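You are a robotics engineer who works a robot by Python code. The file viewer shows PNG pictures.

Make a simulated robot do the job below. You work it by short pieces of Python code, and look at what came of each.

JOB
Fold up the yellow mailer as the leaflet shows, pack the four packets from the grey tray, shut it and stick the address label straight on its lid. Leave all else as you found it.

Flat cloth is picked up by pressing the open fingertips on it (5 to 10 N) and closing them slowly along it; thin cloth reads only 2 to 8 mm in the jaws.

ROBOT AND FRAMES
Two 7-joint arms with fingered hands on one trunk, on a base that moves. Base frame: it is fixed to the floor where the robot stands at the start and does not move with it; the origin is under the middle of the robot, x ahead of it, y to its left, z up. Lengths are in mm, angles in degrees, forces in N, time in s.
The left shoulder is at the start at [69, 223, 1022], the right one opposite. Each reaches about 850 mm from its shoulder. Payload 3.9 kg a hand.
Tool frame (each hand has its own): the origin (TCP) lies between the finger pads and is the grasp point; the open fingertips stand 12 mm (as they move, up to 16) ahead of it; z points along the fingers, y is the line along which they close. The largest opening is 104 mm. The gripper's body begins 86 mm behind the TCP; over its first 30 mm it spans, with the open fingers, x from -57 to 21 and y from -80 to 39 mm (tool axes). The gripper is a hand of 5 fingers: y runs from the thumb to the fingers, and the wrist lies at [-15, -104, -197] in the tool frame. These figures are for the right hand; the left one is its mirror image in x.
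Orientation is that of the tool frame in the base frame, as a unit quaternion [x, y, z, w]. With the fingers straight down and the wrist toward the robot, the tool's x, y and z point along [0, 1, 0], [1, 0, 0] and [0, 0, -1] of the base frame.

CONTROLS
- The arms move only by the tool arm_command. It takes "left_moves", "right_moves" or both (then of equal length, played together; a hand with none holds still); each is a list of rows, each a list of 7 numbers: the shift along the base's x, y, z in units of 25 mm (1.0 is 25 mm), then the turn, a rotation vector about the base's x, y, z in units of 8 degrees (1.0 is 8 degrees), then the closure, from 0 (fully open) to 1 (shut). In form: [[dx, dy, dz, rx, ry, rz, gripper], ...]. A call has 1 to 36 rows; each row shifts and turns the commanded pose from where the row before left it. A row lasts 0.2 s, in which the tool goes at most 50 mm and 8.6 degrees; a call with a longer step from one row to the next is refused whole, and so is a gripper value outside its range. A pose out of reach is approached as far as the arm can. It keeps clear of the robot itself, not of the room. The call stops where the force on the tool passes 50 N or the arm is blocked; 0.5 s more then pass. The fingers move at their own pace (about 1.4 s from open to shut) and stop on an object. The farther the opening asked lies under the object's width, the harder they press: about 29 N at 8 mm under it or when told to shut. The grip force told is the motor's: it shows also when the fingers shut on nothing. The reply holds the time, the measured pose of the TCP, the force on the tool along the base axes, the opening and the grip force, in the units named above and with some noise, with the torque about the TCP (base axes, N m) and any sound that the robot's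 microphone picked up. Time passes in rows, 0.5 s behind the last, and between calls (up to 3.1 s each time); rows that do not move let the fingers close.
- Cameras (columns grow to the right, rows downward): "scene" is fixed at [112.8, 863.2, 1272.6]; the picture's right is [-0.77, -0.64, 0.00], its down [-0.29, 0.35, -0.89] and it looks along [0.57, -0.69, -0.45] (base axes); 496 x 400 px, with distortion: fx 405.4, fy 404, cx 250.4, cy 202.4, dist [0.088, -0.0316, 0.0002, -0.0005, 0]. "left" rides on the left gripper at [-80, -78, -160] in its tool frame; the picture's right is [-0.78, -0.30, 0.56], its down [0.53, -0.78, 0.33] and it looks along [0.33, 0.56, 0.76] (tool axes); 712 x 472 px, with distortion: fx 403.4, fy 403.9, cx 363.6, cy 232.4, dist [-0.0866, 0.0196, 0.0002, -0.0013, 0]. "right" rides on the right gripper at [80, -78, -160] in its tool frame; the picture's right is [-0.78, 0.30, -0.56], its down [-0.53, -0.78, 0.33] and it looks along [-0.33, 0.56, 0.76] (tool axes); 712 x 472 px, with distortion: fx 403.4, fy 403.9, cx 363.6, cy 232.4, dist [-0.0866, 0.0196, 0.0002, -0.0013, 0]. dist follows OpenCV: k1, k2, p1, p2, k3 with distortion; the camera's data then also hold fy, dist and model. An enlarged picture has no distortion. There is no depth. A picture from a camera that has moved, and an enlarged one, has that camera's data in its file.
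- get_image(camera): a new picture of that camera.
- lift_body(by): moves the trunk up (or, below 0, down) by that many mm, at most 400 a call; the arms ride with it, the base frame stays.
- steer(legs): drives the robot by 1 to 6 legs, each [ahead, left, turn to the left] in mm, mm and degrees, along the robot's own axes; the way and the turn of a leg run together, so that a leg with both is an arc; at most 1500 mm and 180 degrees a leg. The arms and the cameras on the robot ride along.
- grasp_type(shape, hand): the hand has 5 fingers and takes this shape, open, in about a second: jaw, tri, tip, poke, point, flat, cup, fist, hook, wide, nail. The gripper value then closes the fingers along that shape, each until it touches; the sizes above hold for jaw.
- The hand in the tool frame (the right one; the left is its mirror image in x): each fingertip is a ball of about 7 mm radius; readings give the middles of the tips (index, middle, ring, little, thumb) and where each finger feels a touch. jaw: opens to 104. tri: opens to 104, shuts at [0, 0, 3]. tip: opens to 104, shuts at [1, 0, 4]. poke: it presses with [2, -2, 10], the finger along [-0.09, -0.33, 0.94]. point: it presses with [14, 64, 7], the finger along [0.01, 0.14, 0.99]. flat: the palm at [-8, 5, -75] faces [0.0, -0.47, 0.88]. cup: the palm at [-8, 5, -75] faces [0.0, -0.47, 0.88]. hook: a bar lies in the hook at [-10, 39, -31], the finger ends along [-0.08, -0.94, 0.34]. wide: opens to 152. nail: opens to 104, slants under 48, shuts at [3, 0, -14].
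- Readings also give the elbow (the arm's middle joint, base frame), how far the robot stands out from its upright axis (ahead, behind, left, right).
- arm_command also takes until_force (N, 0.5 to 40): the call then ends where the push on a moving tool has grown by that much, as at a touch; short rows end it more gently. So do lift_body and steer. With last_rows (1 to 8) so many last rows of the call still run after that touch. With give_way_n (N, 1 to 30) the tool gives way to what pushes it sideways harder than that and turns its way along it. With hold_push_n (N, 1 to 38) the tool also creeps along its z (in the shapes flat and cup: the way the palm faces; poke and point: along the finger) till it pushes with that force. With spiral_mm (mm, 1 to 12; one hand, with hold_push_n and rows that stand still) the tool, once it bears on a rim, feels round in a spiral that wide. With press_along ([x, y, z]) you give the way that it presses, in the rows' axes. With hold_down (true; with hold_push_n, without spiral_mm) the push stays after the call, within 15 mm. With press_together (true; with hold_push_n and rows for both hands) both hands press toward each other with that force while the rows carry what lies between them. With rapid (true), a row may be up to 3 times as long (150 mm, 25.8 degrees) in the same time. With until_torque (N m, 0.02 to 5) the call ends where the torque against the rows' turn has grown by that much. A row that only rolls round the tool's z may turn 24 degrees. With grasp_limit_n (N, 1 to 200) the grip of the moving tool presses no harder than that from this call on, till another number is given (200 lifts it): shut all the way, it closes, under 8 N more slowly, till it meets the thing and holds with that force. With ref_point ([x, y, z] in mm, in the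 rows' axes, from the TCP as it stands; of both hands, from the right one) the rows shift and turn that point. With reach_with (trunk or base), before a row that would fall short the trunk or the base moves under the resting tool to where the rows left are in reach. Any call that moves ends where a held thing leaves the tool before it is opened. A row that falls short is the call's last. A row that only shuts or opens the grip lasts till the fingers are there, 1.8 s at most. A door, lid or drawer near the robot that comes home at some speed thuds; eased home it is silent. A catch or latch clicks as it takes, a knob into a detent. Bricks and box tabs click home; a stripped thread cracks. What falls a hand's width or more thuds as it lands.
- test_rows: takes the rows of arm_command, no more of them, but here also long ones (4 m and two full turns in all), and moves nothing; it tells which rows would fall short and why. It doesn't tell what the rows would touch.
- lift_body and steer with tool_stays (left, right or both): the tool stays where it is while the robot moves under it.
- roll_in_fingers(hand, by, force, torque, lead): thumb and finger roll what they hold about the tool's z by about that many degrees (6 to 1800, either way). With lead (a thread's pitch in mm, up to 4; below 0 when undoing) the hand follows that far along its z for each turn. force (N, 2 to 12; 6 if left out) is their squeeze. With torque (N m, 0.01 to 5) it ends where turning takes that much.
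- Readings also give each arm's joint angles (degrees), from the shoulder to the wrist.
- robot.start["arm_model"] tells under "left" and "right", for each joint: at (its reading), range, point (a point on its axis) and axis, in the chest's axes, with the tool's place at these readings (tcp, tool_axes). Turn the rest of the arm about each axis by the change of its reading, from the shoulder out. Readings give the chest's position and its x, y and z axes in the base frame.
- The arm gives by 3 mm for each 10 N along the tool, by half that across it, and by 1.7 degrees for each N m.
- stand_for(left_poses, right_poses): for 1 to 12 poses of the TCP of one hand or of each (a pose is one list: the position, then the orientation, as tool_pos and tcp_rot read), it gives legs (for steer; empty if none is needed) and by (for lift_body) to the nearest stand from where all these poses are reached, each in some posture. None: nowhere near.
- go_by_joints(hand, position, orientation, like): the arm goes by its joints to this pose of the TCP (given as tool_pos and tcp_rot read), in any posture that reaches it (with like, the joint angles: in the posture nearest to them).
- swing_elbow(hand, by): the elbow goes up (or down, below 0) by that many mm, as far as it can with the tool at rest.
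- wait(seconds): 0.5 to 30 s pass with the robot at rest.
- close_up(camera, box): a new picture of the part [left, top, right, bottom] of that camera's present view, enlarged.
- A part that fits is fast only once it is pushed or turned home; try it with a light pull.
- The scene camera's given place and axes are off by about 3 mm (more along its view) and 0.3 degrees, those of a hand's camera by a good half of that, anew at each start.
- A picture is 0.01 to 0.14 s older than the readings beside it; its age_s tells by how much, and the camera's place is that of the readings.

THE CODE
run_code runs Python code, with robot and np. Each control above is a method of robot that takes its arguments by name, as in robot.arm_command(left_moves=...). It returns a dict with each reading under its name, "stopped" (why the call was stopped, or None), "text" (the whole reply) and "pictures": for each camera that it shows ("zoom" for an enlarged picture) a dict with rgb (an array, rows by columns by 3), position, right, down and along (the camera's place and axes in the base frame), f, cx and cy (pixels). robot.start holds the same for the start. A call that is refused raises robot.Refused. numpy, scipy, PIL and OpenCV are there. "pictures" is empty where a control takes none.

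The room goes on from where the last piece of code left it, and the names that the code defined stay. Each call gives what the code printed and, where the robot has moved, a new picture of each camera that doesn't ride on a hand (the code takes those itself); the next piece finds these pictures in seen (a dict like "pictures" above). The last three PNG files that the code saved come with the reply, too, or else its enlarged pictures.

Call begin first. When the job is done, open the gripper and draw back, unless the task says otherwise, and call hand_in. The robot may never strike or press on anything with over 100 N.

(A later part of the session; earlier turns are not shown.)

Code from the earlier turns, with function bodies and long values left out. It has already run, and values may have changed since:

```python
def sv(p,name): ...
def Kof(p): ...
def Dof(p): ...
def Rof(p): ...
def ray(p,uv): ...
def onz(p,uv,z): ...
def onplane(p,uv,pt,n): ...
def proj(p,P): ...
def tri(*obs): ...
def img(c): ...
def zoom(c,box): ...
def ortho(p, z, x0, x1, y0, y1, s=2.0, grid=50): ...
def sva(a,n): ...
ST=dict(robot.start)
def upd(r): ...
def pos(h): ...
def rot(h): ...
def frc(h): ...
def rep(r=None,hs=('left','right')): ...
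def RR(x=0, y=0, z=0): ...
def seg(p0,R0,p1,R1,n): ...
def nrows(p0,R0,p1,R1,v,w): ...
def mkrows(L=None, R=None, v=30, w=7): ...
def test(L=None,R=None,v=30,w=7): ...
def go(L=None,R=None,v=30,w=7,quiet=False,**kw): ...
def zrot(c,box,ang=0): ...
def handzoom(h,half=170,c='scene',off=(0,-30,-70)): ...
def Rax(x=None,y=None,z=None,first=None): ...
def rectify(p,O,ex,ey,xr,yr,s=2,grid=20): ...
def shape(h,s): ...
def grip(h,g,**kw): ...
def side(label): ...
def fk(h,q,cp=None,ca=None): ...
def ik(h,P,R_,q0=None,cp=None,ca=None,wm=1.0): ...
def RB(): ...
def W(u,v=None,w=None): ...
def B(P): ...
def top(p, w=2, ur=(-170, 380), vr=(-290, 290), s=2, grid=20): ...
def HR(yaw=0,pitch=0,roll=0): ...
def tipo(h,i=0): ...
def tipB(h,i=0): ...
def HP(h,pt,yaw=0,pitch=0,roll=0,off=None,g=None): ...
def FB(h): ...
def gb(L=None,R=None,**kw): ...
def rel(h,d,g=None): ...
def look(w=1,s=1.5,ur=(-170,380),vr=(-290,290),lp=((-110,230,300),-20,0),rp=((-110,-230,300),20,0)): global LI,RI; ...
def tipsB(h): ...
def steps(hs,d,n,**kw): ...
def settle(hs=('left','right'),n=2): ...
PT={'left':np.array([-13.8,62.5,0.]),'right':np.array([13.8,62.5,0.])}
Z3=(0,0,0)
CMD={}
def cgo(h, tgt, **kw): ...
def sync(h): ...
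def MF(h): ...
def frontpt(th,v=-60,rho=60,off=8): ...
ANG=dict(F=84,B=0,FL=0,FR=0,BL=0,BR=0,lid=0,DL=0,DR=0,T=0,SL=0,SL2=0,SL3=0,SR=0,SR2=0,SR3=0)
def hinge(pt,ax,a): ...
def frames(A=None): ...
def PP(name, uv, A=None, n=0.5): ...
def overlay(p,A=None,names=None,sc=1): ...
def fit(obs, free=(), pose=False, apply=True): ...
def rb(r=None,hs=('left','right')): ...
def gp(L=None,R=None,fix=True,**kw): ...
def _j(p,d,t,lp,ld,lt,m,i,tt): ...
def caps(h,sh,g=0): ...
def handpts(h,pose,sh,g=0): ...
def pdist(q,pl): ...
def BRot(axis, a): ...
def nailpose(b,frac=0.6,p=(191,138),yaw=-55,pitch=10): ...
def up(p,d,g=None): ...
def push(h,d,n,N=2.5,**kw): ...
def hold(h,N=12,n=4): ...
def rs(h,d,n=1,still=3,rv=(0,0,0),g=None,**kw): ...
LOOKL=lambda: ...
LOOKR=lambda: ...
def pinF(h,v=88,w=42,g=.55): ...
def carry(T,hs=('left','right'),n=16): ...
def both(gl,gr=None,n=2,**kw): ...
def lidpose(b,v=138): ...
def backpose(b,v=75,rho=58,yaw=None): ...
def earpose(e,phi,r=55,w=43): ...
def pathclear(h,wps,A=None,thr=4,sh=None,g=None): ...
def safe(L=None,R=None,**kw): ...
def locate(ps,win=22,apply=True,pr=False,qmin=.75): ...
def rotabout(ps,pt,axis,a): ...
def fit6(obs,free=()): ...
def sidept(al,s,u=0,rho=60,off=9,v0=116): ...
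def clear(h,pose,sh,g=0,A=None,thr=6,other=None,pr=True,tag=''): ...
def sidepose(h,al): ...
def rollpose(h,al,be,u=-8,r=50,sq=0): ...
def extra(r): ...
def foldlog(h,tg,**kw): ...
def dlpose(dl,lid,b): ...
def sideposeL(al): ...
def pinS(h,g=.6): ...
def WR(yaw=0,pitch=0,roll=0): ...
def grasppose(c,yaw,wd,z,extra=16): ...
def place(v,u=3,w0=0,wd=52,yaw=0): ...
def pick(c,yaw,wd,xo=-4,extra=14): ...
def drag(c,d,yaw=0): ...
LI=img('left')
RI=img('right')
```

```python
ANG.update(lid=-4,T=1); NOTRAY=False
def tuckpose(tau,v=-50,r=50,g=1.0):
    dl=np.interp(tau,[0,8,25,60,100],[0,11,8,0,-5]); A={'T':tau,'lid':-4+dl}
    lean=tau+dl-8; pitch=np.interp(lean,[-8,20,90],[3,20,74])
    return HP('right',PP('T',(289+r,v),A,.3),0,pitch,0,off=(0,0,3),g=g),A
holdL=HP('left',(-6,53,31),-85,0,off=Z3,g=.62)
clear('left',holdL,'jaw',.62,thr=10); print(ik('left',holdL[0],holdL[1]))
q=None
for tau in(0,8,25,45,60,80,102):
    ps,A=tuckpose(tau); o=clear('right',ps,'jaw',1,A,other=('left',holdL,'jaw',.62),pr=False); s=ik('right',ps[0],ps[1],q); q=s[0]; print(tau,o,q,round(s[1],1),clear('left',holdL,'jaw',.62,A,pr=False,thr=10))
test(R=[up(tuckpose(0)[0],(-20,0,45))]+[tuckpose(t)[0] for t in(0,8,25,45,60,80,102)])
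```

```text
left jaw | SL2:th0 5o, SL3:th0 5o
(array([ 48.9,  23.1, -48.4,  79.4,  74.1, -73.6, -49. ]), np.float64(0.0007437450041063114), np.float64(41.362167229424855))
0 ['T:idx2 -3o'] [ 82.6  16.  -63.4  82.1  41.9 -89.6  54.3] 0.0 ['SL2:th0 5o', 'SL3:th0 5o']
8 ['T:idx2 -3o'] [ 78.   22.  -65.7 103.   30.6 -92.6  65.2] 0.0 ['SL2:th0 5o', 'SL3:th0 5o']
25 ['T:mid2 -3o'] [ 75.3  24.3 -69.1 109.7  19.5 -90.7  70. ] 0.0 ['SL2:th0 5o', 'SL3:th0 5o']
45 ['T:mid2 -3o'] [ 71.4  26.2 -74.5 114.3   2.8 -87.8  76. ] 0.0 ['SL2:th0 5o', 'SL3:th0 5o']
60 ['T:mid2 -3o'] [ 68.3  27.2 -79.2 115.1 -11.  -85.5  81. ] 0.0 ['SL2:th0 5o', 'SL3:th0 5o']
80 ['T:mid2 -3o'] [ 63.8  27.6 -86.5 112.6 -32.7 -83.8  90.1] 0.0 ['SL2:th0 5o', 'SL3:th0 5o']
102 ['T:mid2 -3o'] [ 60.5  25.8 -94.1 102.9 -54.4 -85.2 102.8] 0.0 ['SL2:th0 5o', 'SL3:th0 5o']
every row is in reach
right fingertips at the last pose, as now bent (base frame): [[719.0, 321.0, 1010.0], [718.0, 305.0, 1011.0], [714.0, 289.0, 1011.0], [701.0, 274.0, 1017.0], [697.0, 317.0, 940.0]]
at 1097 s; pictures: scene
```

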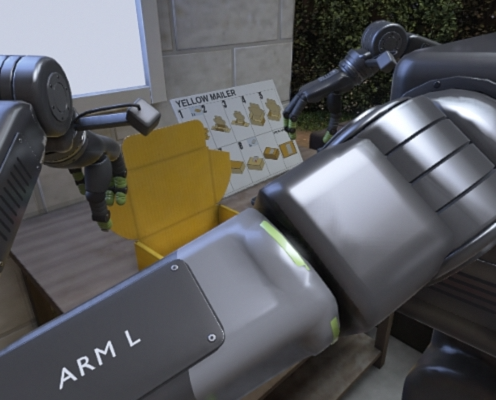

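```python
holdL=HP('left',(-4,49,31),-85,0,off=Z3,g=.64)
safe(L=[up(holdL,(-35,40,150),.64),up(holdL,(0,0,80),.64),up(holdL,12,.64)])
r=gb(L=rel('left',(0,0,-25)),v=2.5,until_force=3); hold('left',14)
p0=tuckpose(0,g=.6)[0]
safe(R=[up(p0,(-70,-60,70),.6),up(p0,(0,0,50),.6),p0],v=20)
RI=img('right'); sva(overlay(RI),'a.png')
r=rs('right',(0,0,0),4,g=1.0,grasp_limit_n=200); print(ST['right_gripper_width'],ST['right_gripper_force'])
sv(img('right'),'b.png')
```

```text
left idx [-7.9 23.9 39.5] th [-6.4 75.9 41. ] F [-0.1  0.6  0.6] w 39.4 q [51, 24, -49, 81, 75, -74, -47]
  > left_touch: [-, -, -, -, [-2.8, -30.7, 12.0]]
  > stopped in row 7 (left hand): the force on the tool changed by as much as was asked; the commanded pose now lies on the row's line, as far along as the tool got
  left idx [-7.6 23.5 29.5] th [-6.6 75.9 31. ] F [0.1 0.3 1. ] w 37.1 q [50, 23, -50, 80, 74, -73, -48]
  > left_still pressing with: 14
  > left_touch: [[-9.9, 21.0, 10.5], [6.6, 21.0, 11.1], -, -, [-3.4, -20.3, 10.3]]
  left idx [-8.8 26.5 29.2] th [-6.9 66.1 30.9] F [-0.5  0.1 12.7] w 34.6 q [50, 23, -49, 80, 75, -72, -48]
  > left_still pressing with: 14
  > left_touch: [[-10.3, 26.6, 12.2], -, -, -, [-4.1, -30.0, 12.6]]
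  right idx [133.9 -43.6 263.8] th [ 77.  -49.9 262.1] F [-0.2  0.8  1. ] w 42.7 q [82, 16, -62, 83, 41, -90, 54]
r idx [111.2 -42.6 262.6] th [ 99.  -49.6 264. ] F [-0.2 -0.1  0. ] o [-0.5 -0.8 14.1] [[6.5, 1.2, 3.5], [-10.9, 0.9, 2.1], [-28.6, 1.7, 0.1], [-39.0, 2.1, -8.3], [-0.4, -2.4, 3.1]]  ['left_still pressing with: 14']
0.0 29.0
at 1113 s; pictures: scene, a.png, b.png
```

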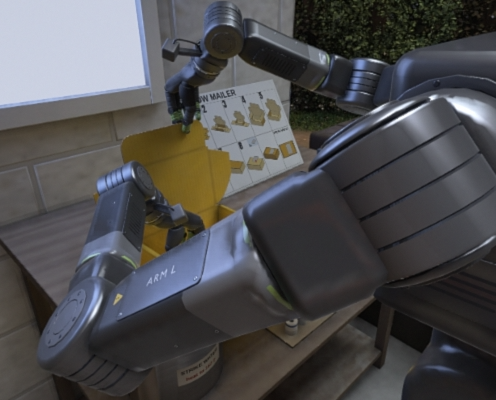

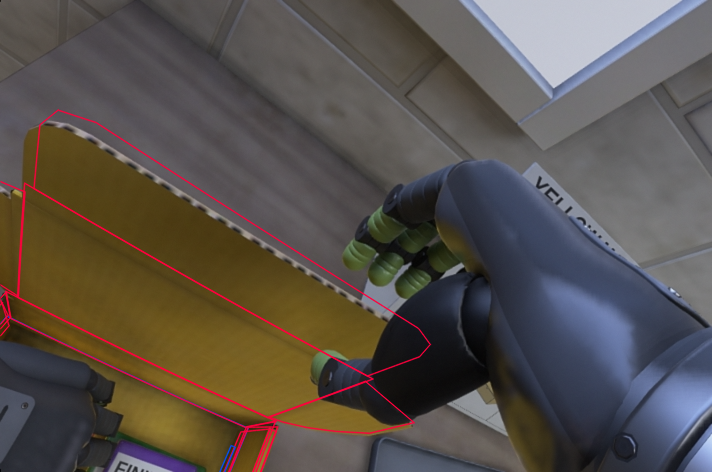

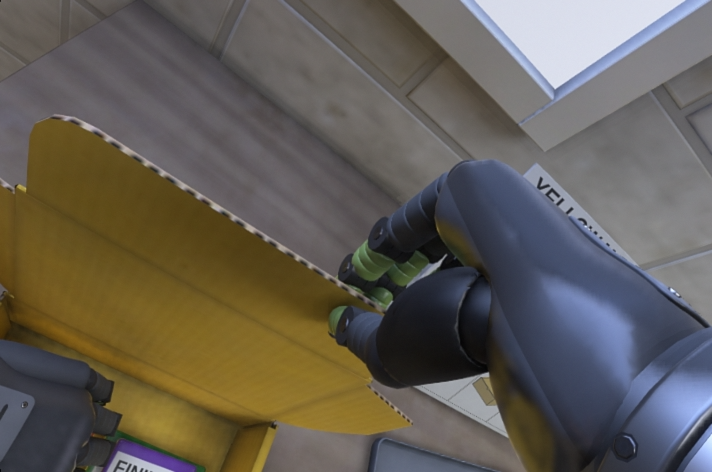

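```python
sync('right'); CMD['right']=(p0[0],p0[1]) if np.linalg.norm(pos('right')-p0[0])<2 else CMD['right']
for tau in(8,16,25,35,45): foldlog('right',tuckpose(tau)[0],v=4,w=3)
S=zoom('scene',[90,100,250,240]); sva(np.hstack([overlay(S,tuckpose(45)[1],names=['lid','T','B']),overlay(img('right'),tuckpose(45)[1],names=['lid','T','B'])[:S['rgb'].shape[0]]]),'a.png')
```

```text
[ 67.9 -44.4 266.3] th [ 56.2 -50.1 265. ] F [ 1.1 -2.   0. ] o [-0.9  0.9 14.5] t [0, 1, 2, 4] w 0.0 gf 28.9 []
[ 65.  -43.3 266.1] th [ 53.4 -49.  264. ] F [ 0.2 -1.8  0.1] o [-0.2 -0.1 14.1] t [0, 1, 2, 3, 4] w 0.0 gf 28.6 []
[ 62.5 -44.  265.4] th [ 51.2 -49.7 262.2] F [-0.2 -1.3  2.9] o [ 1.  -1.  13.6] t [0, 1, 2, 3, 4] w 0.0 gf 29.2 []
[ 60.5 -44.5 265. ] th [ 49.6 -50.2 260.6] F [-1.2 -1.8  6.8] o [ 0.5 -1.3 12.6] t [0, 1, 2, 3, 4] w 0.0 gf 29.0 []
[ 60.3 -43.7 264.3] th [ 50.3 -49.4 259.7] F [-1.6 -2.5 11.5] o [ 1.  -0.4 13.4] t [0, 1, 2, 3, 4] w 0.0 gf 29.6 []
at 1123 s; pictures: scene, a.png
```

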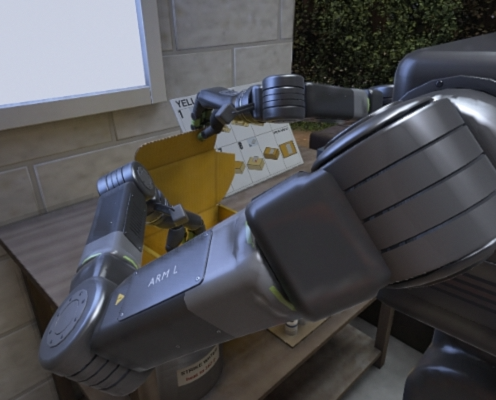

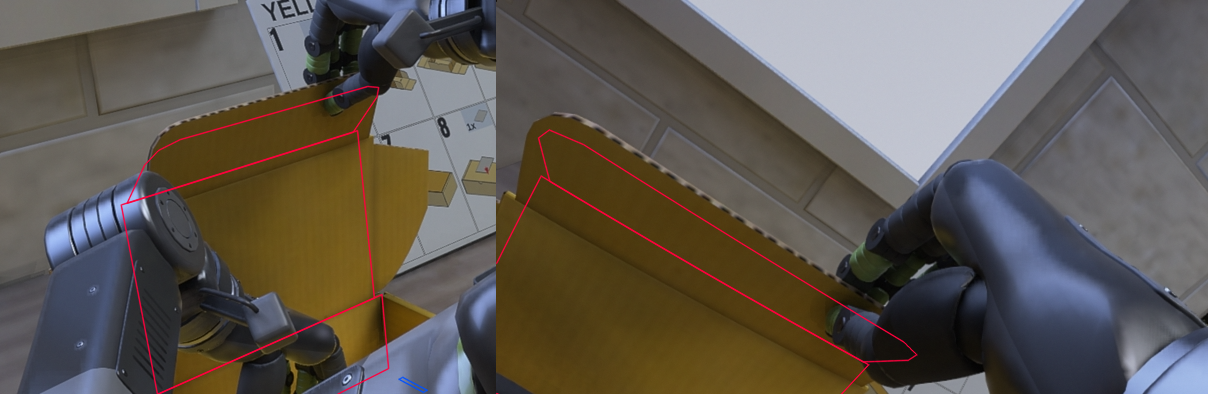

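```python
for tau in(50,55,60):
    r=foldlog('right',tuckpose(tau)[0],v=2,w=2)
    if np.linalg.norm(MF('right'))>20: break
S=zoom('scene',[90,100,250,240]); sva(np.hstack([overlay(S,tuckpose(tau)[1],names=['lid','T','B']),overlay(img('right'),tuckpose(tau)[1],names=['lid','T','B'])[:S['rgb'].shape[0]]]),'a.png')
```

```text
[ 60.9 -42.5 262.8] th [ 51.3 -48.2 257.7] F [-2.  -1.8 12.8] o [ 1.7 -0.3 13.6] t [0, 1, 2, 3, 4] w 0.0 gf 28.7 []
[ 61.1 -43.8 262.1] th [ 51.7 -49.4 256.4] F [-1.9 -2.3 13.4] o [ 1.7 -0.1 14. ] t [0, 1, 2, 3, 4] w 0.0 gf 29.2 []
[ 61.4 -43.3 256.4] th [ 52.3 -49.  250.2] F [-1.2 -2.4 10.8] o [ 0.8  0.6 14.7] t [0, 1, 2, 3, 4] w 0.0 gf 29.4 []
at 1126 s; pictures: scene, a.png
```

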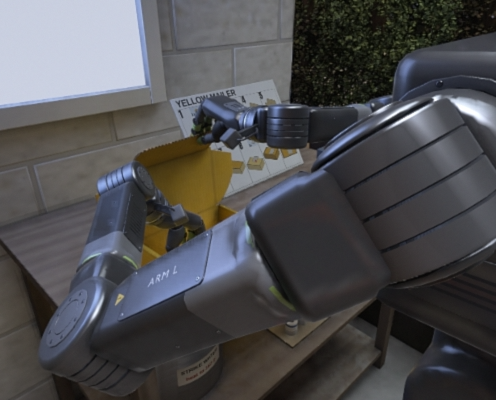

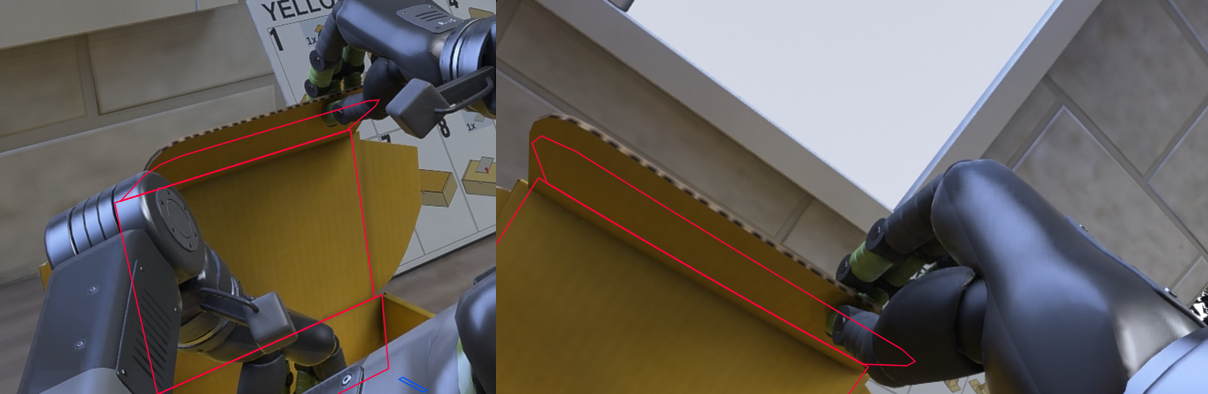

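```python
def chain(P,r=50):
    H=PP('B',(144.5,0),None,.5); d=np.array([P[0]-H[0],P[2]-H[2]]); L=np.linalg.norm(d); tau=np.degrees(np.arccos(np.clip((L*L-144.5**2-r*r)/(2*144.5*r),-1,1)))
    a=np.degrees(np.arctan2(d[1],d[0]))-np.degrees(np.arcsin(r*np.sin(np.radians(tau))/L)); return round(tau,1),round(a-ANG['B'],1)
for tau in(68,76,85,94,102,107):
    r=foldlog('right',tuckpose(tau)[0],v=3,w=3); print('   tau,lid',chain((tipB('right')+tipB('right',4))/2))
    if np.linalg.norm(MF('right'))>20: break
t_,l_=chain((tipB('right')+tipB('right',4))/2); A={'T':t_,'lid':l_}
S=zoom('scene',[90,100,250,240]); sva(np.hstack([overlay(S,A,names=['lid','T','B']),overlay(img('right'),A,names=['lid','T','B'])[:S['rgb'].shape[0]]]),'a.png')
```

```text
[ 59.4 -42.6 250.4] th [ 50.9 -48.2 243.4] F [-1.  -2.1  8.8] o [ 0.2  0.2 14.5] t [0, 1, 2, 4] w 0.0 gf 29.0 []
   tau,lid (np.float64(55.6), np.float64(-1.7))
[ 59.3 -42.4 245.2] th [ 51.8 -47.5 236.5] F [-1.3 -2.   7.5] o [ 0.2  0.2 14.6] t [0, 1, 2, 4] w 0.0 gf 28.5 []
   tau,lid (np.float64(65.1), np.float64(-3.5))
[ 58.5 -44.3 235.7] th [ 51.9 -49.4 226.3] F [-1.1 -2.5  6.4] o [-0.4  0.4 14.3] t [0, 1, 2, 4] w 0.0 gf 28.9 []
   tau,lid (np.float64(78.7), np.float64(-5.2))
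[ 61.5 -44.7 229. ] th [ 55.2 -48.7 219.7] F [-1.1 -1.2  6.2] o [ 0.   0.1 13.2] t [0, 1, 2, 4] w 0.0 gf 28.7 []
   tau,lid (np.float64(87.5), np.float64(-7.2))
[ 62.7 -44.  220.8] th [ 57.3 -48.  211. ] F [-0.7 -1.7  5.6] o [ 0.2 -0.1 13.3] t [0, 1, 2, 4] w 0.0 gf 29.1 []
   tau,lid (np.float64(97.9), np.float64(-8.4))
[ 63.4 -44.7 217.7] th [ 58.  -48.6 207.8] F [-0.7 -0.7  6. ] o [-0.6 -0.6 13.1] t [0, 1, 2, 4] w 0.0 gf 28.9 []
   tau,lid (np.float64(101.6), np.float64(-8.7))
at 1135 s; pictures: scene, a.png
```

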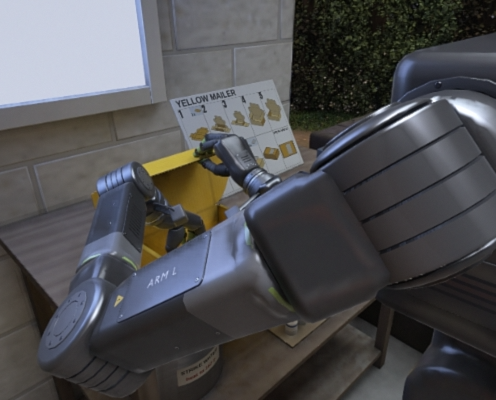

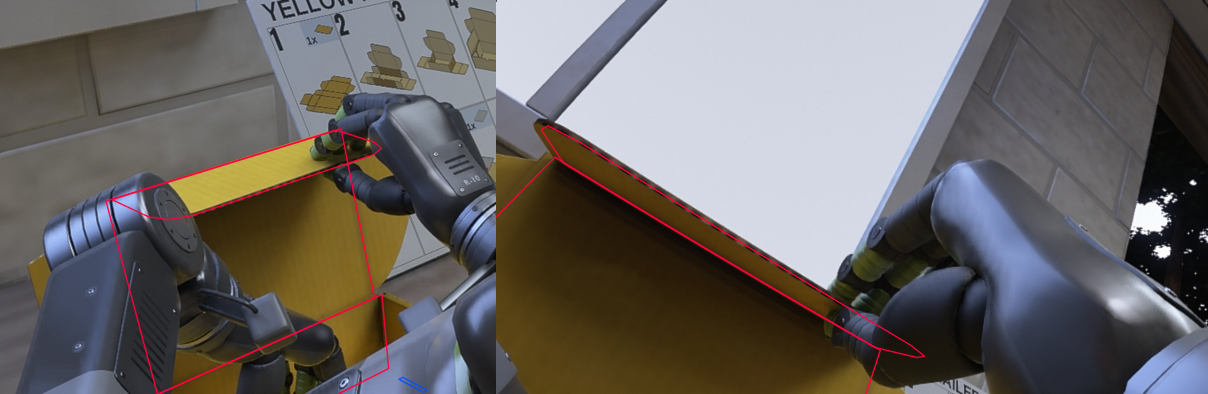

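```python
for tau in(90,78,70):
    r=foldlog('right',tuckpose(tau)[0],v=4,w=4); print('   tau,lid',chain((tipB('right')+tipB('right',4))/2))
r=rs('right',(0,0,0),3,g=.6)
zb=RB().inv().apply(rot('right').apply([0,0,1])); r=rs('right',-zb*55,6)
ANG.update(T=68,lid=-4)
safe(R=[rel('right',(-20,-100,0)),HP('right',(-10,-290,200),65,10,off=Z3)])
RI=img('right'); sva(overlay(RI,names=['lid','T','B','DR','DL']),'a.png')
```

```text
[ 60.  -44.2 228.1] th [ 52.5 -48.9 219.1] F [-0.2 -1.3  2.6] o [-0.9 -0.2 14.3] t [0, 1, 2, 4] w 0.0 gf 28.4 []
   tau,lid (np.float64(88.1), np.float64(-6.4))
[ 61.5 -43.9 237.3] th [ 52.7 -48.5 229.6] F [-0.3  0.3  1.5] o [-0.8 -0.6 13.8] t [0, 1, 2, 4] w 0.0 gf 29.1 []
   tau,lid (np.float64(75.8), np.float64(-5.5))
[ 62.3 -43.6 242.7] th [ 54.  -49.1 235. ] F [0.  0.4 1.1] o [-0.  -0.6 13.8] t [0, 1, 2, 4] w 0.0 gf 29.1 []
   tau,lid (np.float64(68.6), np.float64(-4.9))
r idx [ 78.  -43.  260.1] th [ 41.8 -49.3 216.2] F [ 0.  -0.1  0.1] o [-0.6  0.4 13.3] None  ['left_still pressing with: 14']
r idx [ 34.4 -42.7 293.4] th [ -1.8 -48.9 249.5] F [ 0.  -0.1  0.5] o [-2.2 -0.1 12.9] None  ['left_still pressing with: 14']
  > left_still pressing with: 14
  > left_touch: [[-9.8, 28.1, 12.5], -, -, -, [-3.8, -29.6, 11.9]]
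  right idx [  -3.5 -262.3  200.7] th [ -21.8 -315.7  191.4] F [-0.4  0.4 -0.3] w 39.7 q [95, 68, -97, 92, 128, -52, -55]
at 1150 s; pictures: scene, a.png
```

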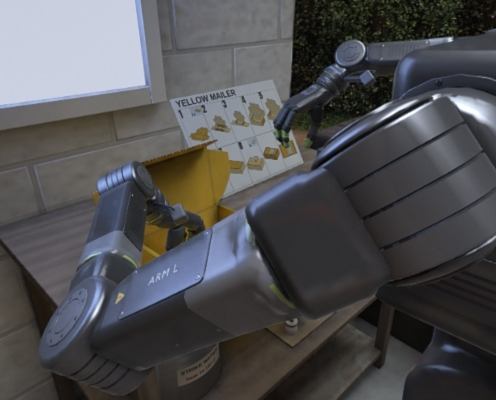

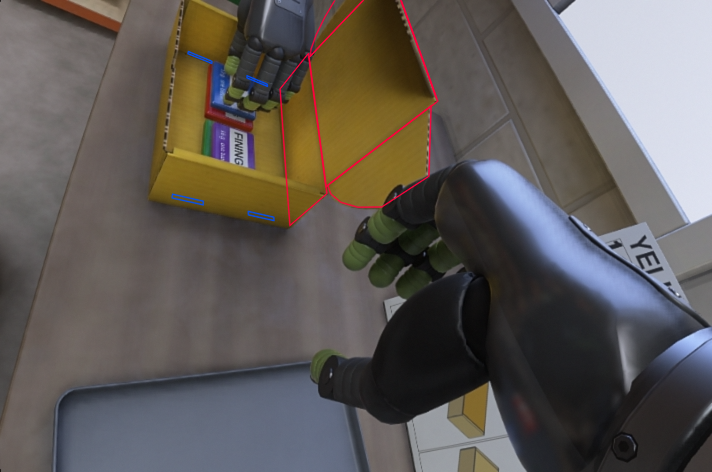

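```python
shape('right','point')
def dustpose(h,phi,r=45,k=1.0):
    s=1 if h=='left' else -1; c='DL' if s==1 else 'DR'
    f=np.cos(np.radians(max(phi,0)))*np.clip(phi/30,0,1)*k
    A={c:phi,'lid':LID0+16*f,'B':86+5*max(f,0)}
    pt=PP(c,(232,s*(104+r)),A,-9)
    return HP(h,pt,-s*np.interp(phi,[0,60,120],[72,70,80]),40,0,off=PT[h]),A
LID0=-4; q=None
for phi in(-14,0,30,60,90,105,120):
    ps,A=dustpose('right',phi); A['DR']=max(phi,0); o=clear('right',ps,'point',0,A,other=('left',(pos('left'),rot('left')),'jaw',.64),pr=False); s=ik('right',ps[0],ps[1],q); q=s[0]; print(phi,o,q,round(s[1],1),clear('left',(pos('left'),rot('left')),'jaw',.64,A,pr=False,thr=5))
p1=dustpose('right',-14)[0]
test(R=[up(p1,(-30,-70,10)),up(p1,(0,-50,0)),p1]+[dustpose('right',p)[0] for p in(30,60,90,120)])
```

```text
-14 ['DR:idx1 5o'] [ 61.5  34.7 -59.5  44.2 144.5 -65.7 -95.6] 0.0 []
0 ['DR:idx1 -4o'] [ 59.7  37.3 -58.4  49.  144.  -64.2 -94.4] 0.0 []
30 ['DR:idx2 1o'] [ 50.2  48.2 -55.4  71.1 144.1 -54.  -90.7] 0.0 []
60 ['DR:idx2 2o'] [ 49.1  49.3 -55.8  75.9 143.6 -49.6 -89. ] 0.0 []
90 ['DR:idx2 2o'] [ 53.9  43.9 -57.5  69.1 142.3 -55.8 -89. ] 0.0 []
105 ['DR:idx2 2o'] [ 56.3  40.6 -58.3  64.7 141.7 -59.2 -89.5] 0.0 []
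120 ['DR:idx2 2o'] [ 58.9  36.5 -59.1  58.5 141.2 -63.2 -90.7] 0.0 []
every row is in reach
right fingertips at the last pose, as now bent (base frame): [[702.0, 277.0, 929.0], [704.0, 185.0, 926.0], [717.0, 177.0, 925.0], [728.0, 172.0, 928.0], [687.0, 239.0, 930.0]]
at 1152 s; pictures: scene
```

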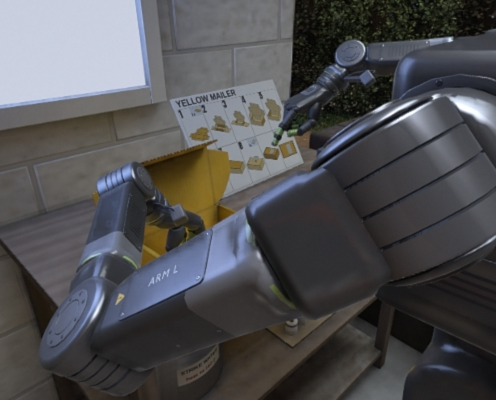

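```python
safe(R=[up(p1,(-30,-70,10)),up(p1,(0,-50,0)),p1])
for phi in(0,20,40,60,80,95,108,120): foldlog('right',dustpose('right',phi)[0],v=6)
A=dustpose('right',120)[1]; nm=['lid','T','B','DR','DL']
S=zoom('scene',[120,100,280,240]); a1=overlay(S,A,names=nm); a2=overlay(img('right'),A,names=nm)[:a1.shape[0]]; sva(np.hstack([a1,a2]),'a.png')
for phi in(100,85,65): foldlog('right',dustpose('right',phi,k=0)[0],v=6)
ANG['DR']=86
gp(R=[rel('right',(-10,-70,0)),HP('right',(-110,-190,190),30,10,off=Z3)])
RI=img('right'); sva(overlay(RI,names=nm+['SR2']),'b.png')
```

```text
> left_still pressing with: 14
  > left_touch: [[-10.4, 26.9, 12.7], -, -, -, [-3.5, -30.0, 12.4]]
  right idx [ 111.7 -147.6  154.8] th [  94.  -185.7  154.1] F [-0.9  0.4  0.3] w 96.1 q [60, 35, -56, 45, 141, -67, -94]
[ 100.4 -151.5  155.9] th [  83.1 -189.6  155.2] F [ 0.3 -0.3  0.1] o [-0.8  0.3 14.4] t [0] w 96.1 gf 0.0 []
[  59.4 -151.4  156.4] th [  41.7 -189.2  155.7] F [ 1.6 -0.3 -0.4] o [-0.9  0.6 14.4] t [0] w 96.1 gf 0.0 []
[  41.1 -147.4  152.8] th [  21.8 -184.3  153.1] F [ 2.8 -2.3 -0.5] o [-1.2  0.8 14.4] t [0] w 96.1 gf 0.1 []
[  39.5 -139.4  156.1] th [  19.8 -177.   156.1] F [ 3.3 -4.   0.1] o [-0.8  0.2 14.1] t [0] w 0.2 gf 0.1 []
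[  43.1 -123.1  162. ] th [  26.6 -162.   161.6] F [ 3.4 -3.7  0.1] o [-1.2  0.2 15. ] t [0] w 96.1 gf 0.1 []
[  46.8 -112.3  165.9] th [  32.9 -153.   166.4] F [ 1.6 -5.5  1.2] o [ 0.5  0.  13.4] t [0, 4] w 0.0 gf 0.0 []
[ 53.1 -99.7 167.8] th [  42.  -139.1  166.8] F [ 1.2 -0.7  0.9] o [-0.3  0.2 14.3] t [0, 4] w 0.0 gf 0.0 []
[ 60.1 -91.6 167.8] th [  50.3 -130.3  167.5] F [ 1.1 -1.2 -0.1] o [-0.9  0.4 14.4] t [4] w 0.0 gf 0.0 []
[  46.3 -104.7  165.9] th [  32.1 -146.   166.1] F [2.9 0.7 1.1] o [-1.5 -0.1 13.8] t [0, 4] w 95.9 gf 0.0 []
[  47.1 -118.7  161.5] th [  32.3 -157.6  162.7] F [ 1.2 -0.2  0.6] o [-0.9 -0.6 13.5] t [4] w 95.9 gf 0.0 []
[  53.1 -133.8  161.6] th [  35.6 -170.9  162.8] F [ 0.8 -0.3  0.2] o [-0.  -0.5 13.5] t [4] w 0.1 gf 0.0 []
  > left_still pressing with: 14
  > left_touch: [[-10.6, 27.2, 11.8], -, -, -, [-3.5, -29.9, 12.8]]
  right idx [ -63.8 -147.4  200.7] th [ -96.7 -162.6  220.4] F [-0.   0.1  0.2] w 0.1 q [65, 72, -68, 138, 51, -56, 43]
at 1178 s; pictures: scene, a.png, b.png
```

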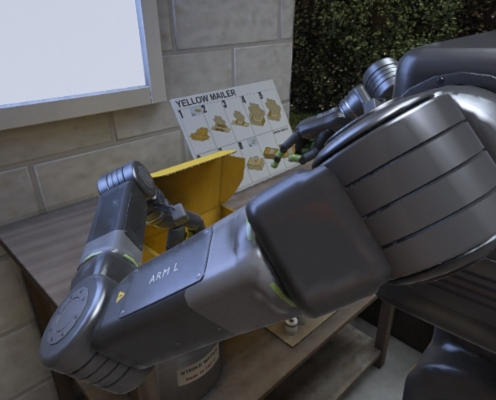

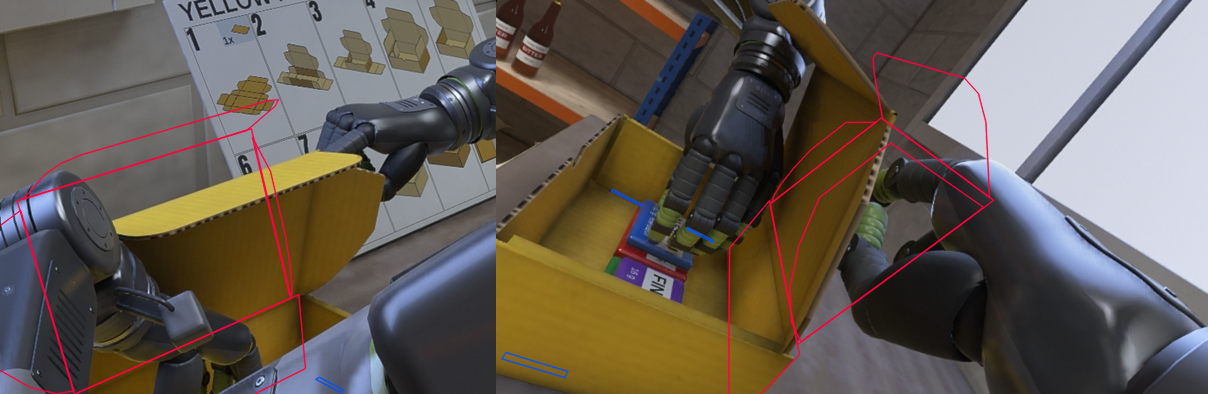

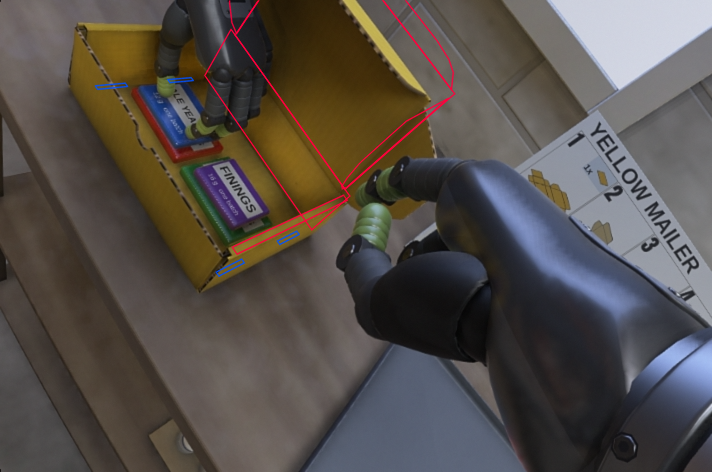

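```python
ANG.update(DR=20,lid=6)
safe(R=HP('right',(-30,-330,230),55,18,off=Z3))
RI=img('right'); S=zoom('scene',[130,120,270,240])
sva(overlay(RI,names=nm),'a.png'); sva(overlay(S,names=nm,sc=1.5),'b.png')
```

```text
> left_still pressing with: 14
  > left_touch: [[-9.9, 27.3, 11.3], -, -, -, [-4.1, -30.0, 12.0]]
  right idx [  -6.5 -271.7  250.9] th [ -31.  -301.6  265.4] F [-0.4 -0.2  0.7] w 0.1 q [65, 78, -60, 99, 124, -52, -50]
at 1181 s; pictures: scene, a.png, b.png
```

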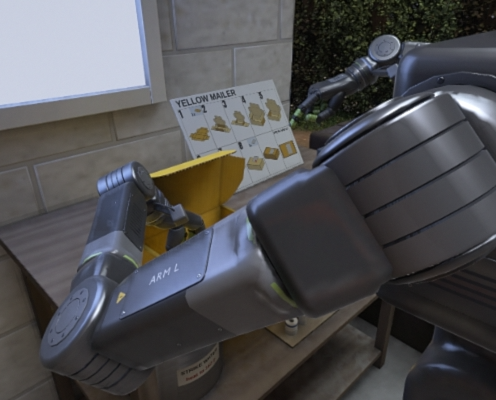

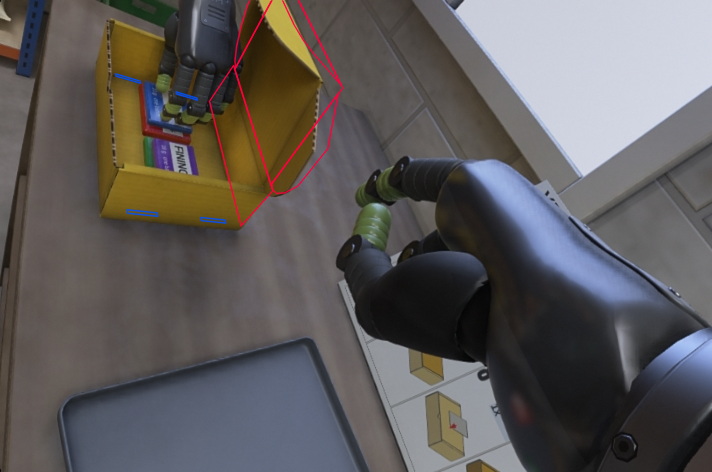

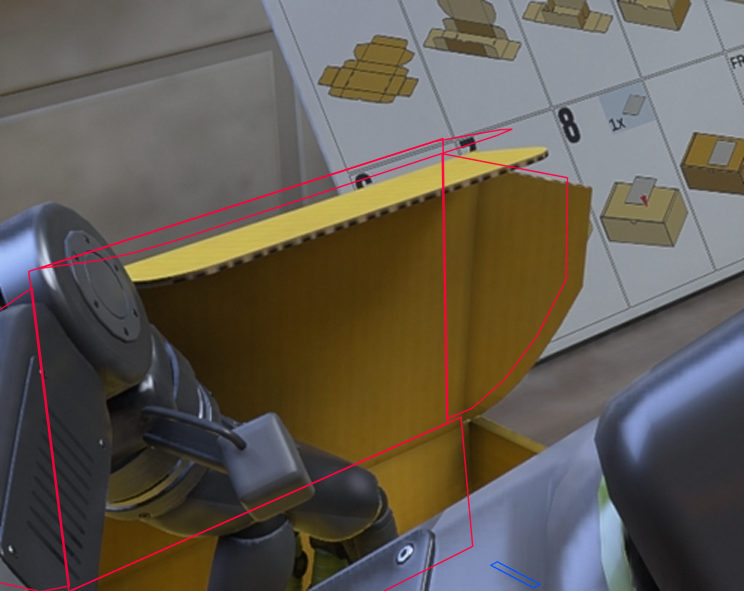

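```python
ZR=zoom('right',[90,0,390,230]); sva(overlay(ZR,{'lid':17,'DR':8},names=nm),'a.png'); sv(ZR,'b.png')
```

```text
at 1181 s; pictures: a.png, b.png
```

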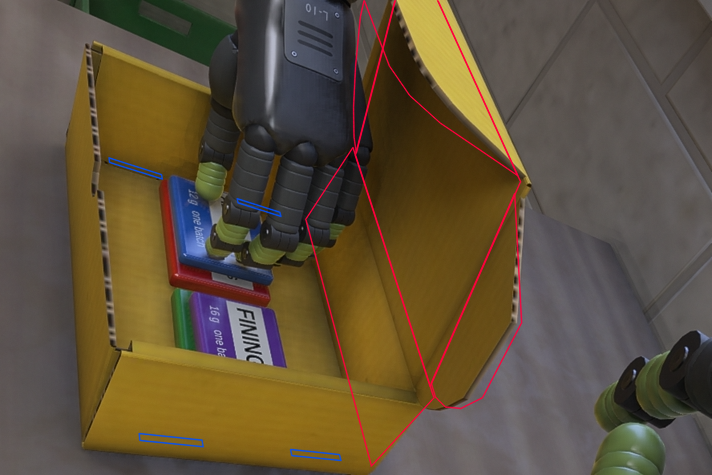

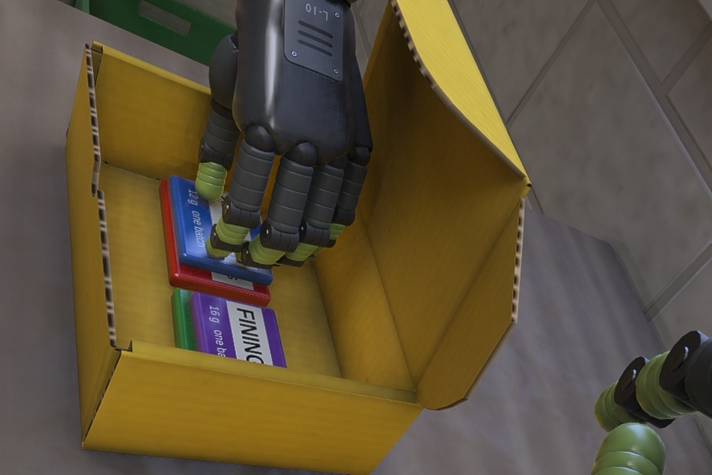

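```python
ANG.update(lid=16,DR=15,B=87)
obs=[(ZR,'lid',(289,-104.5),(529,184)),(ZR,'DR',(261,-166),(514,321)),(ZR,'DR',(282,-104),(524,199)),(ZR,'base',(-74,-117),(84,449)),(ZR,'SR',(-75,-187),(121,350)),(ZR,'SR',(75,-187),(421,405)),(ZR,'T',(355,-80),(433,85)),(ZR,'F',(-145,0+11),(94,191))]
fit(obs,free=['lid','DR','T'],pose=True,apply=False)
def dustpinch(h,phi,lid,r=48,rho=101,g=1.0):
    s=1 if h=='left' else -1; c='DL' if s==1 else 'DR'
    A={c:phi,'lid':lid}; pt=PP(c,(144.5+rho,s*(104+r)),A,.3)
    ph=np.interp(phi,[0,30,120],[12,32,92]); T_=frames({c:ph,'lid':lid})[c][:3,:3]
    z=-T_@np.array([0,s,0.]); y=-T_@np.array([0,0,1.]); R_=RB()*Rax(y=y,z=z)
    return (W(pt)-R_.apply([0,0,3]),R_,g),A
oth=('left',(pos('left'),rot('left')),'jaw',.64); q=None
for phi,lid in((15,16),(30,10),(50,4),(75,0),(100,0),(120,0)):
    ps,A=dustpinch('right',phi,lid); o=clear('right',ps,'jaw',1,A,other=oth,pr=False); s=ik('right',ps[0],ps[1],q); q=s[0]; print(phi,o,q,round(s[1],1),B(ps[0]+ps[1].apply([-15,-104,-197])))
```

```text
fit {'lid': np.float64(11.0), 'DR': np.float64(18.7), 'T': np.float64(68.4)} [-6.1 -6.8  0.8] res [ 4.9  1.   3.3  3.8  4.1  2.5  8.1 12.8]
15 ['DR:idx2 -3o'] [ 35.1  49.2 -62.5  92.3  69.6  29.3  67.9] 0.0 [-120.5 -296.9  113.4]
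30 ['DR:idx2 -3o'] [ 27.2  46.7 -53.9 101.7 104.   27.7  31.2] 0.0 [-149.2 -260.2  129.7]
50 ['DR:mid2 -3o'] [ 27.9  42.5 -57.  110.1 130.6  46.6   3.3] 0.0 [-175.8 -201.6  152.5]
75 ['DR:mid2 -3o'] [ 25.8  28.3 -55.  111.7 132.8  69.  -12.7] 0.0 [-189.2 -118.7  171. ]
100 ['DR:mid2 -4o'] [ 27.1  12.9 -56.4 102.6 121.8  86.7 -16.2] 0.0 [-181.3  -33.2  170.6]
120 ['DR:mid2 -4o'] [ 28.2  -0.4 -53.3  89.3 111.7  95.2 -16.4] 0.0 [-155.4   30.7  169.2]
at 1181 s; pictures: none, as the robot has not moved
```

```python
fit(obs[:6],free=['lid','DR'],pose=True,apply=False)
sva(overlay(ZR,names=['F','SR','SR2','SL2','B'],sc=1.4),'a.png'); LI=img('left'); sva(overlay(LI,names=['F','SR','SR2','SL2','B','base']),'b.png')
```

```text
fit {'lid': np.float64(12.3), 'DR': np.float64(14.0)} [-4.1 -3.4 -0.5] res [0.9 0.4 0.8 0.8 0.6 1.7]
at 1181 s; pictures: a.png, b.png
```

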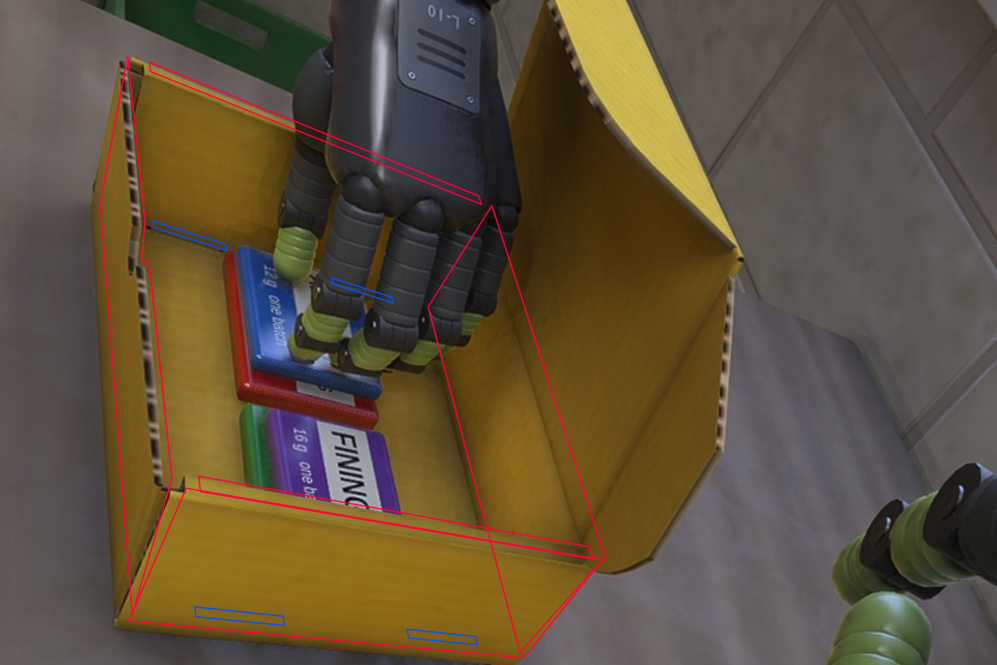

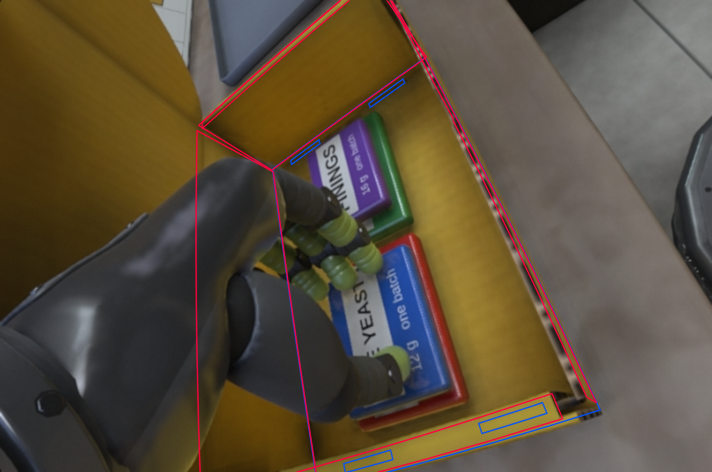

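```python
ANG.update(lid=14,DR=14,B=87)
shape('right','jaw'); grip('right',.55)
p0=dustpinch('right',14,14,g=.55)[0]; zb=p0[1].apply([0,0,1])
safe(R=[(p0[0]-zb*80+[0,0,10],p0[1],.55),(p0[0]-zb*40,p0[1],.55),p0],v=20)
sva(overlay(img('right'),names=nm),'a.png')
r=rs('right',(0,0,0),4,g=1.0,grasp_limit_n=14); print(ST['right_gripper_width'],ST['right_gripper_force'])
for phi,lid in((25,10),(38,6),(50,4),(62,2),(75,0)): foldlog('right',dustpinch('right',phi,lid)[0],v=4,w=4)
A=dustpinch('right',75,0)[1]; sva(np.hstack([overlay(img('right'),A,names=nm),overlay(img('left'),A,names=nm)]),'b.png')
```

```text
> left_still pressing with: 14
  > left_touch: [[-9.3, 25.9, 11.4], -, -, -, [-4.3, -30.7, 12.0]]
  right idx [  74.9 -161.3  179.5] th [  17.1 -140.   161.8] F [ 0.4  0.5 -0.2] w 46.3 q [13, 28, -17, 94, 136, -16, -20]
r idx [  52.8 -152.   175. ] th [  41.7 -149.   167.3] F [0.3 0.4 0.1] o [-0.5 -1.4 14.4] [[6.9, 0.9, 3.6], [-9.9, -0.1, 3.4], [-26.1, -0.8, 0.7], [-40.1, -0.6, -10.2], [0.2, -1.8, 2.5]]  ['left_still pressing with: 14']
0.0 13.6
[  48.1 -150.9  175.5] th [  37.9 -146.2  166.7] F [ 0.7 -1.3  0.1] o [-0.3 -0.7 14.1] t [0, 1, 2, 3, 4] w 0.0 gf 14.4 []
[  47.7 -147.6  177.7] th [  37.1 -140.3  170.3] F [ 0.6 -3.2 -2.5] o [-0.6  0.5 15. ] t [0, 1, 2, 3, 4] w 0.0 gf 14.0 []
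[  42.  -140.2  177.8] th [  32.3 -131.5  170.7] F [ 0.7 -3.2 -2.9] o [-0.3  0.9 14.7] t [0, 1, 2, 3, 4] w 0.0 gf 13.3 []
[  39.7 -133.   178.8] th [  31.2 -123.   172. ] F [-0.2 -3.9 -2.4] o [ 0.1  1.4 14.8] t [0, 1, 2, 3, 4] w 0.0 gf 14.1 []
[  39.4 -123.9  180.8] th [  32.2 -112.7  174.3] F [-0.  -3.5 -2.9] o [ 0.5  1.6 14.4] t [0, 1, 2, 4] w 0.0 gf 14.1 []
at 1201 s; pictures: scene, a.png, b.png
```

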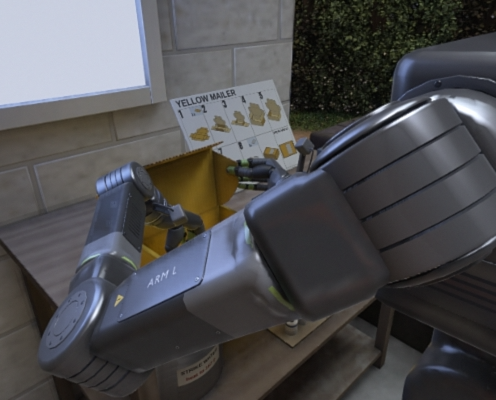

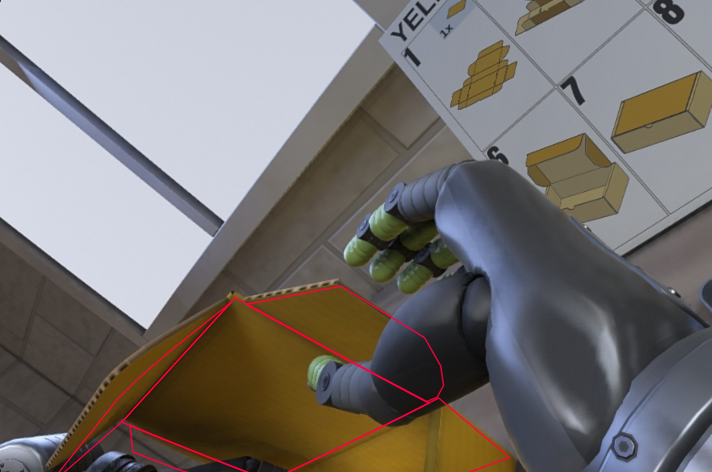

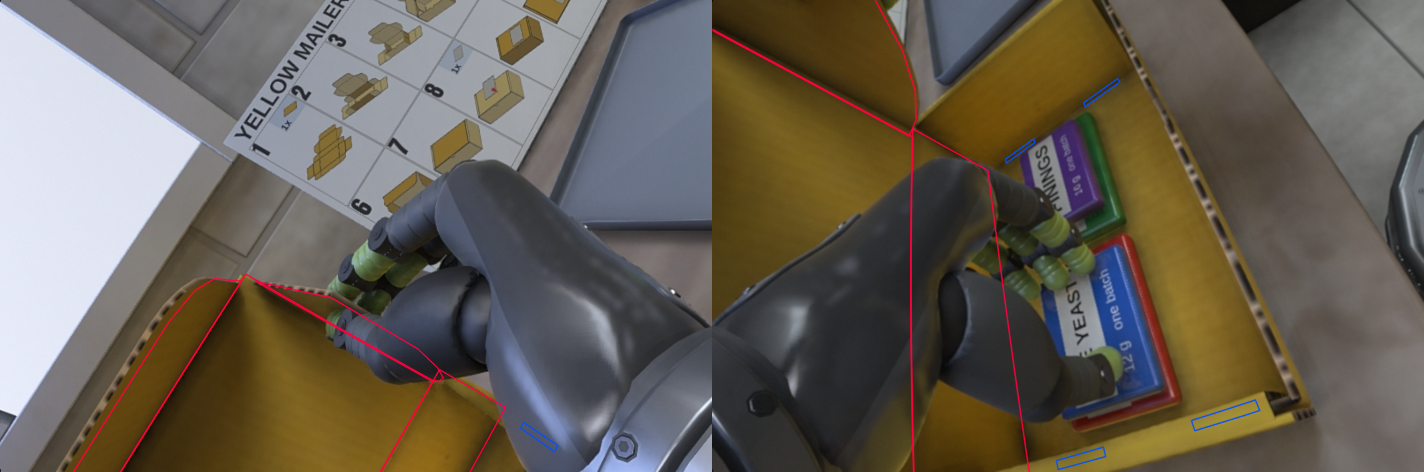

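```python
def phi_now(h): s=1 if h=='left' else -1; c=(tipB(h)+tipB(h,4))/2; return round(float(np.degrees(np.arccos(np.clip((s*c[1]-104)/48,-1,1)))),1)
for phi,lid in((90,0),(103,0),(114,0),(123,0)): foldlog('right',dustpinch('right',phi,lid)[0],v=4,w=4); print('  phi',phi_now('right'))
A=dustpinch('right',120,0)[1]; sva(np.hstack([overlay(img('right'),A,names=nm),overlay(img('left'),A,names=nm)]),'b.png')
for phi,lid in((105,3),(92,6),(86,8)): foldlog('right',dustpinch('right',phi,lid)[0],v=4,w=4); print('  phi',phi_now('right'))
r=rs('right',(0,0,0),3,g=.6)
zb=RB().inv().apply(rot('right').apply([0,0,1])); r=rs('right',-zb*55,6)
ANG.update(DR=87,lid=13)
sva(np.hstack([overlay(img('right'),names=nm),overlay(img('left'),names=nm)]),'c.png')
```

```text
[  37.1 -111.2  179.4] th [ 31.9 -99.  172.8] F [-0.2 -3.2 -2.4] o [-0.   1.6 14.3] t [0, 1, 2, 4] w 0.0 gf 14.1 []
  phi 88.7
[  37.6 -101.8  180.5] th [ 34.4 -89.  173.7] F [ 0.3 -3.6 -3. ] o [ 0.5  1.3 14.2] t [0, 1, 2, 4] w 0.0 gf 14.0 []
  phi 100.3
[ 38.8 -91.5 180.2] th [ 37.2 -78.4 173.3] F [ 0.6 -3.9 -2.6] o [ 0.6  1.5 14.4] t [0, 1, 2, 4] w 0.0 gf 14.0 []
  phi 113.4
[ 44.4 -83.6 181.6] th [ 43.7 -70.5 174.7] F [ 0.6 -3.3 -3.5] o [ 1.4  2.  13.8] t [0, 1, 2, 4] w 0.0 gf 13.7 []
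  phi 124.2
[ 33.1 -99.  177.1] th [ 30.5 -86.1 170.2] F [ 2.  -2.6 -4.1] o [-0.9  1.  14.4] t [0, 1, 2, 4] w 0.0 gf 14.4 []
  phi 103.8
[  25.4 -107.2  176.3] th [ 21.2 -94.9 169.1] F [ 1.9 -1.1 -3.5] o [-0.7 -0.9 13.7] t [0, 1, 2, 4] w 0.0 gf 14.4 []
  phi 93.6
[  24.3 -113.1  173.8] th [  19.6 -100.6  167.4] F [ 1.2 -0.7 -3.3] o [-1.5 -0.9 13.3] t [0, 1, 2, 4] w 0.0 gf 14.4 []
  phi 86.6
r idx [  29.5 -134.5  174.8] th [  9.9 -81.  167.2] F [ 0.2 -0.2 -0.3] o [-0.8 -0.5 13.8] None  ['left_still pressing with: 14']
r idx [ -22.1 -152.6  171.1] th [-41.6 -99.2 163.5] F [-0.3 -0.1  0.1] o [-0.8 -1.  13.1] None  ['left_still pressing with: 14']
at 1219 s; pictures: scene, b.png, c.png
```

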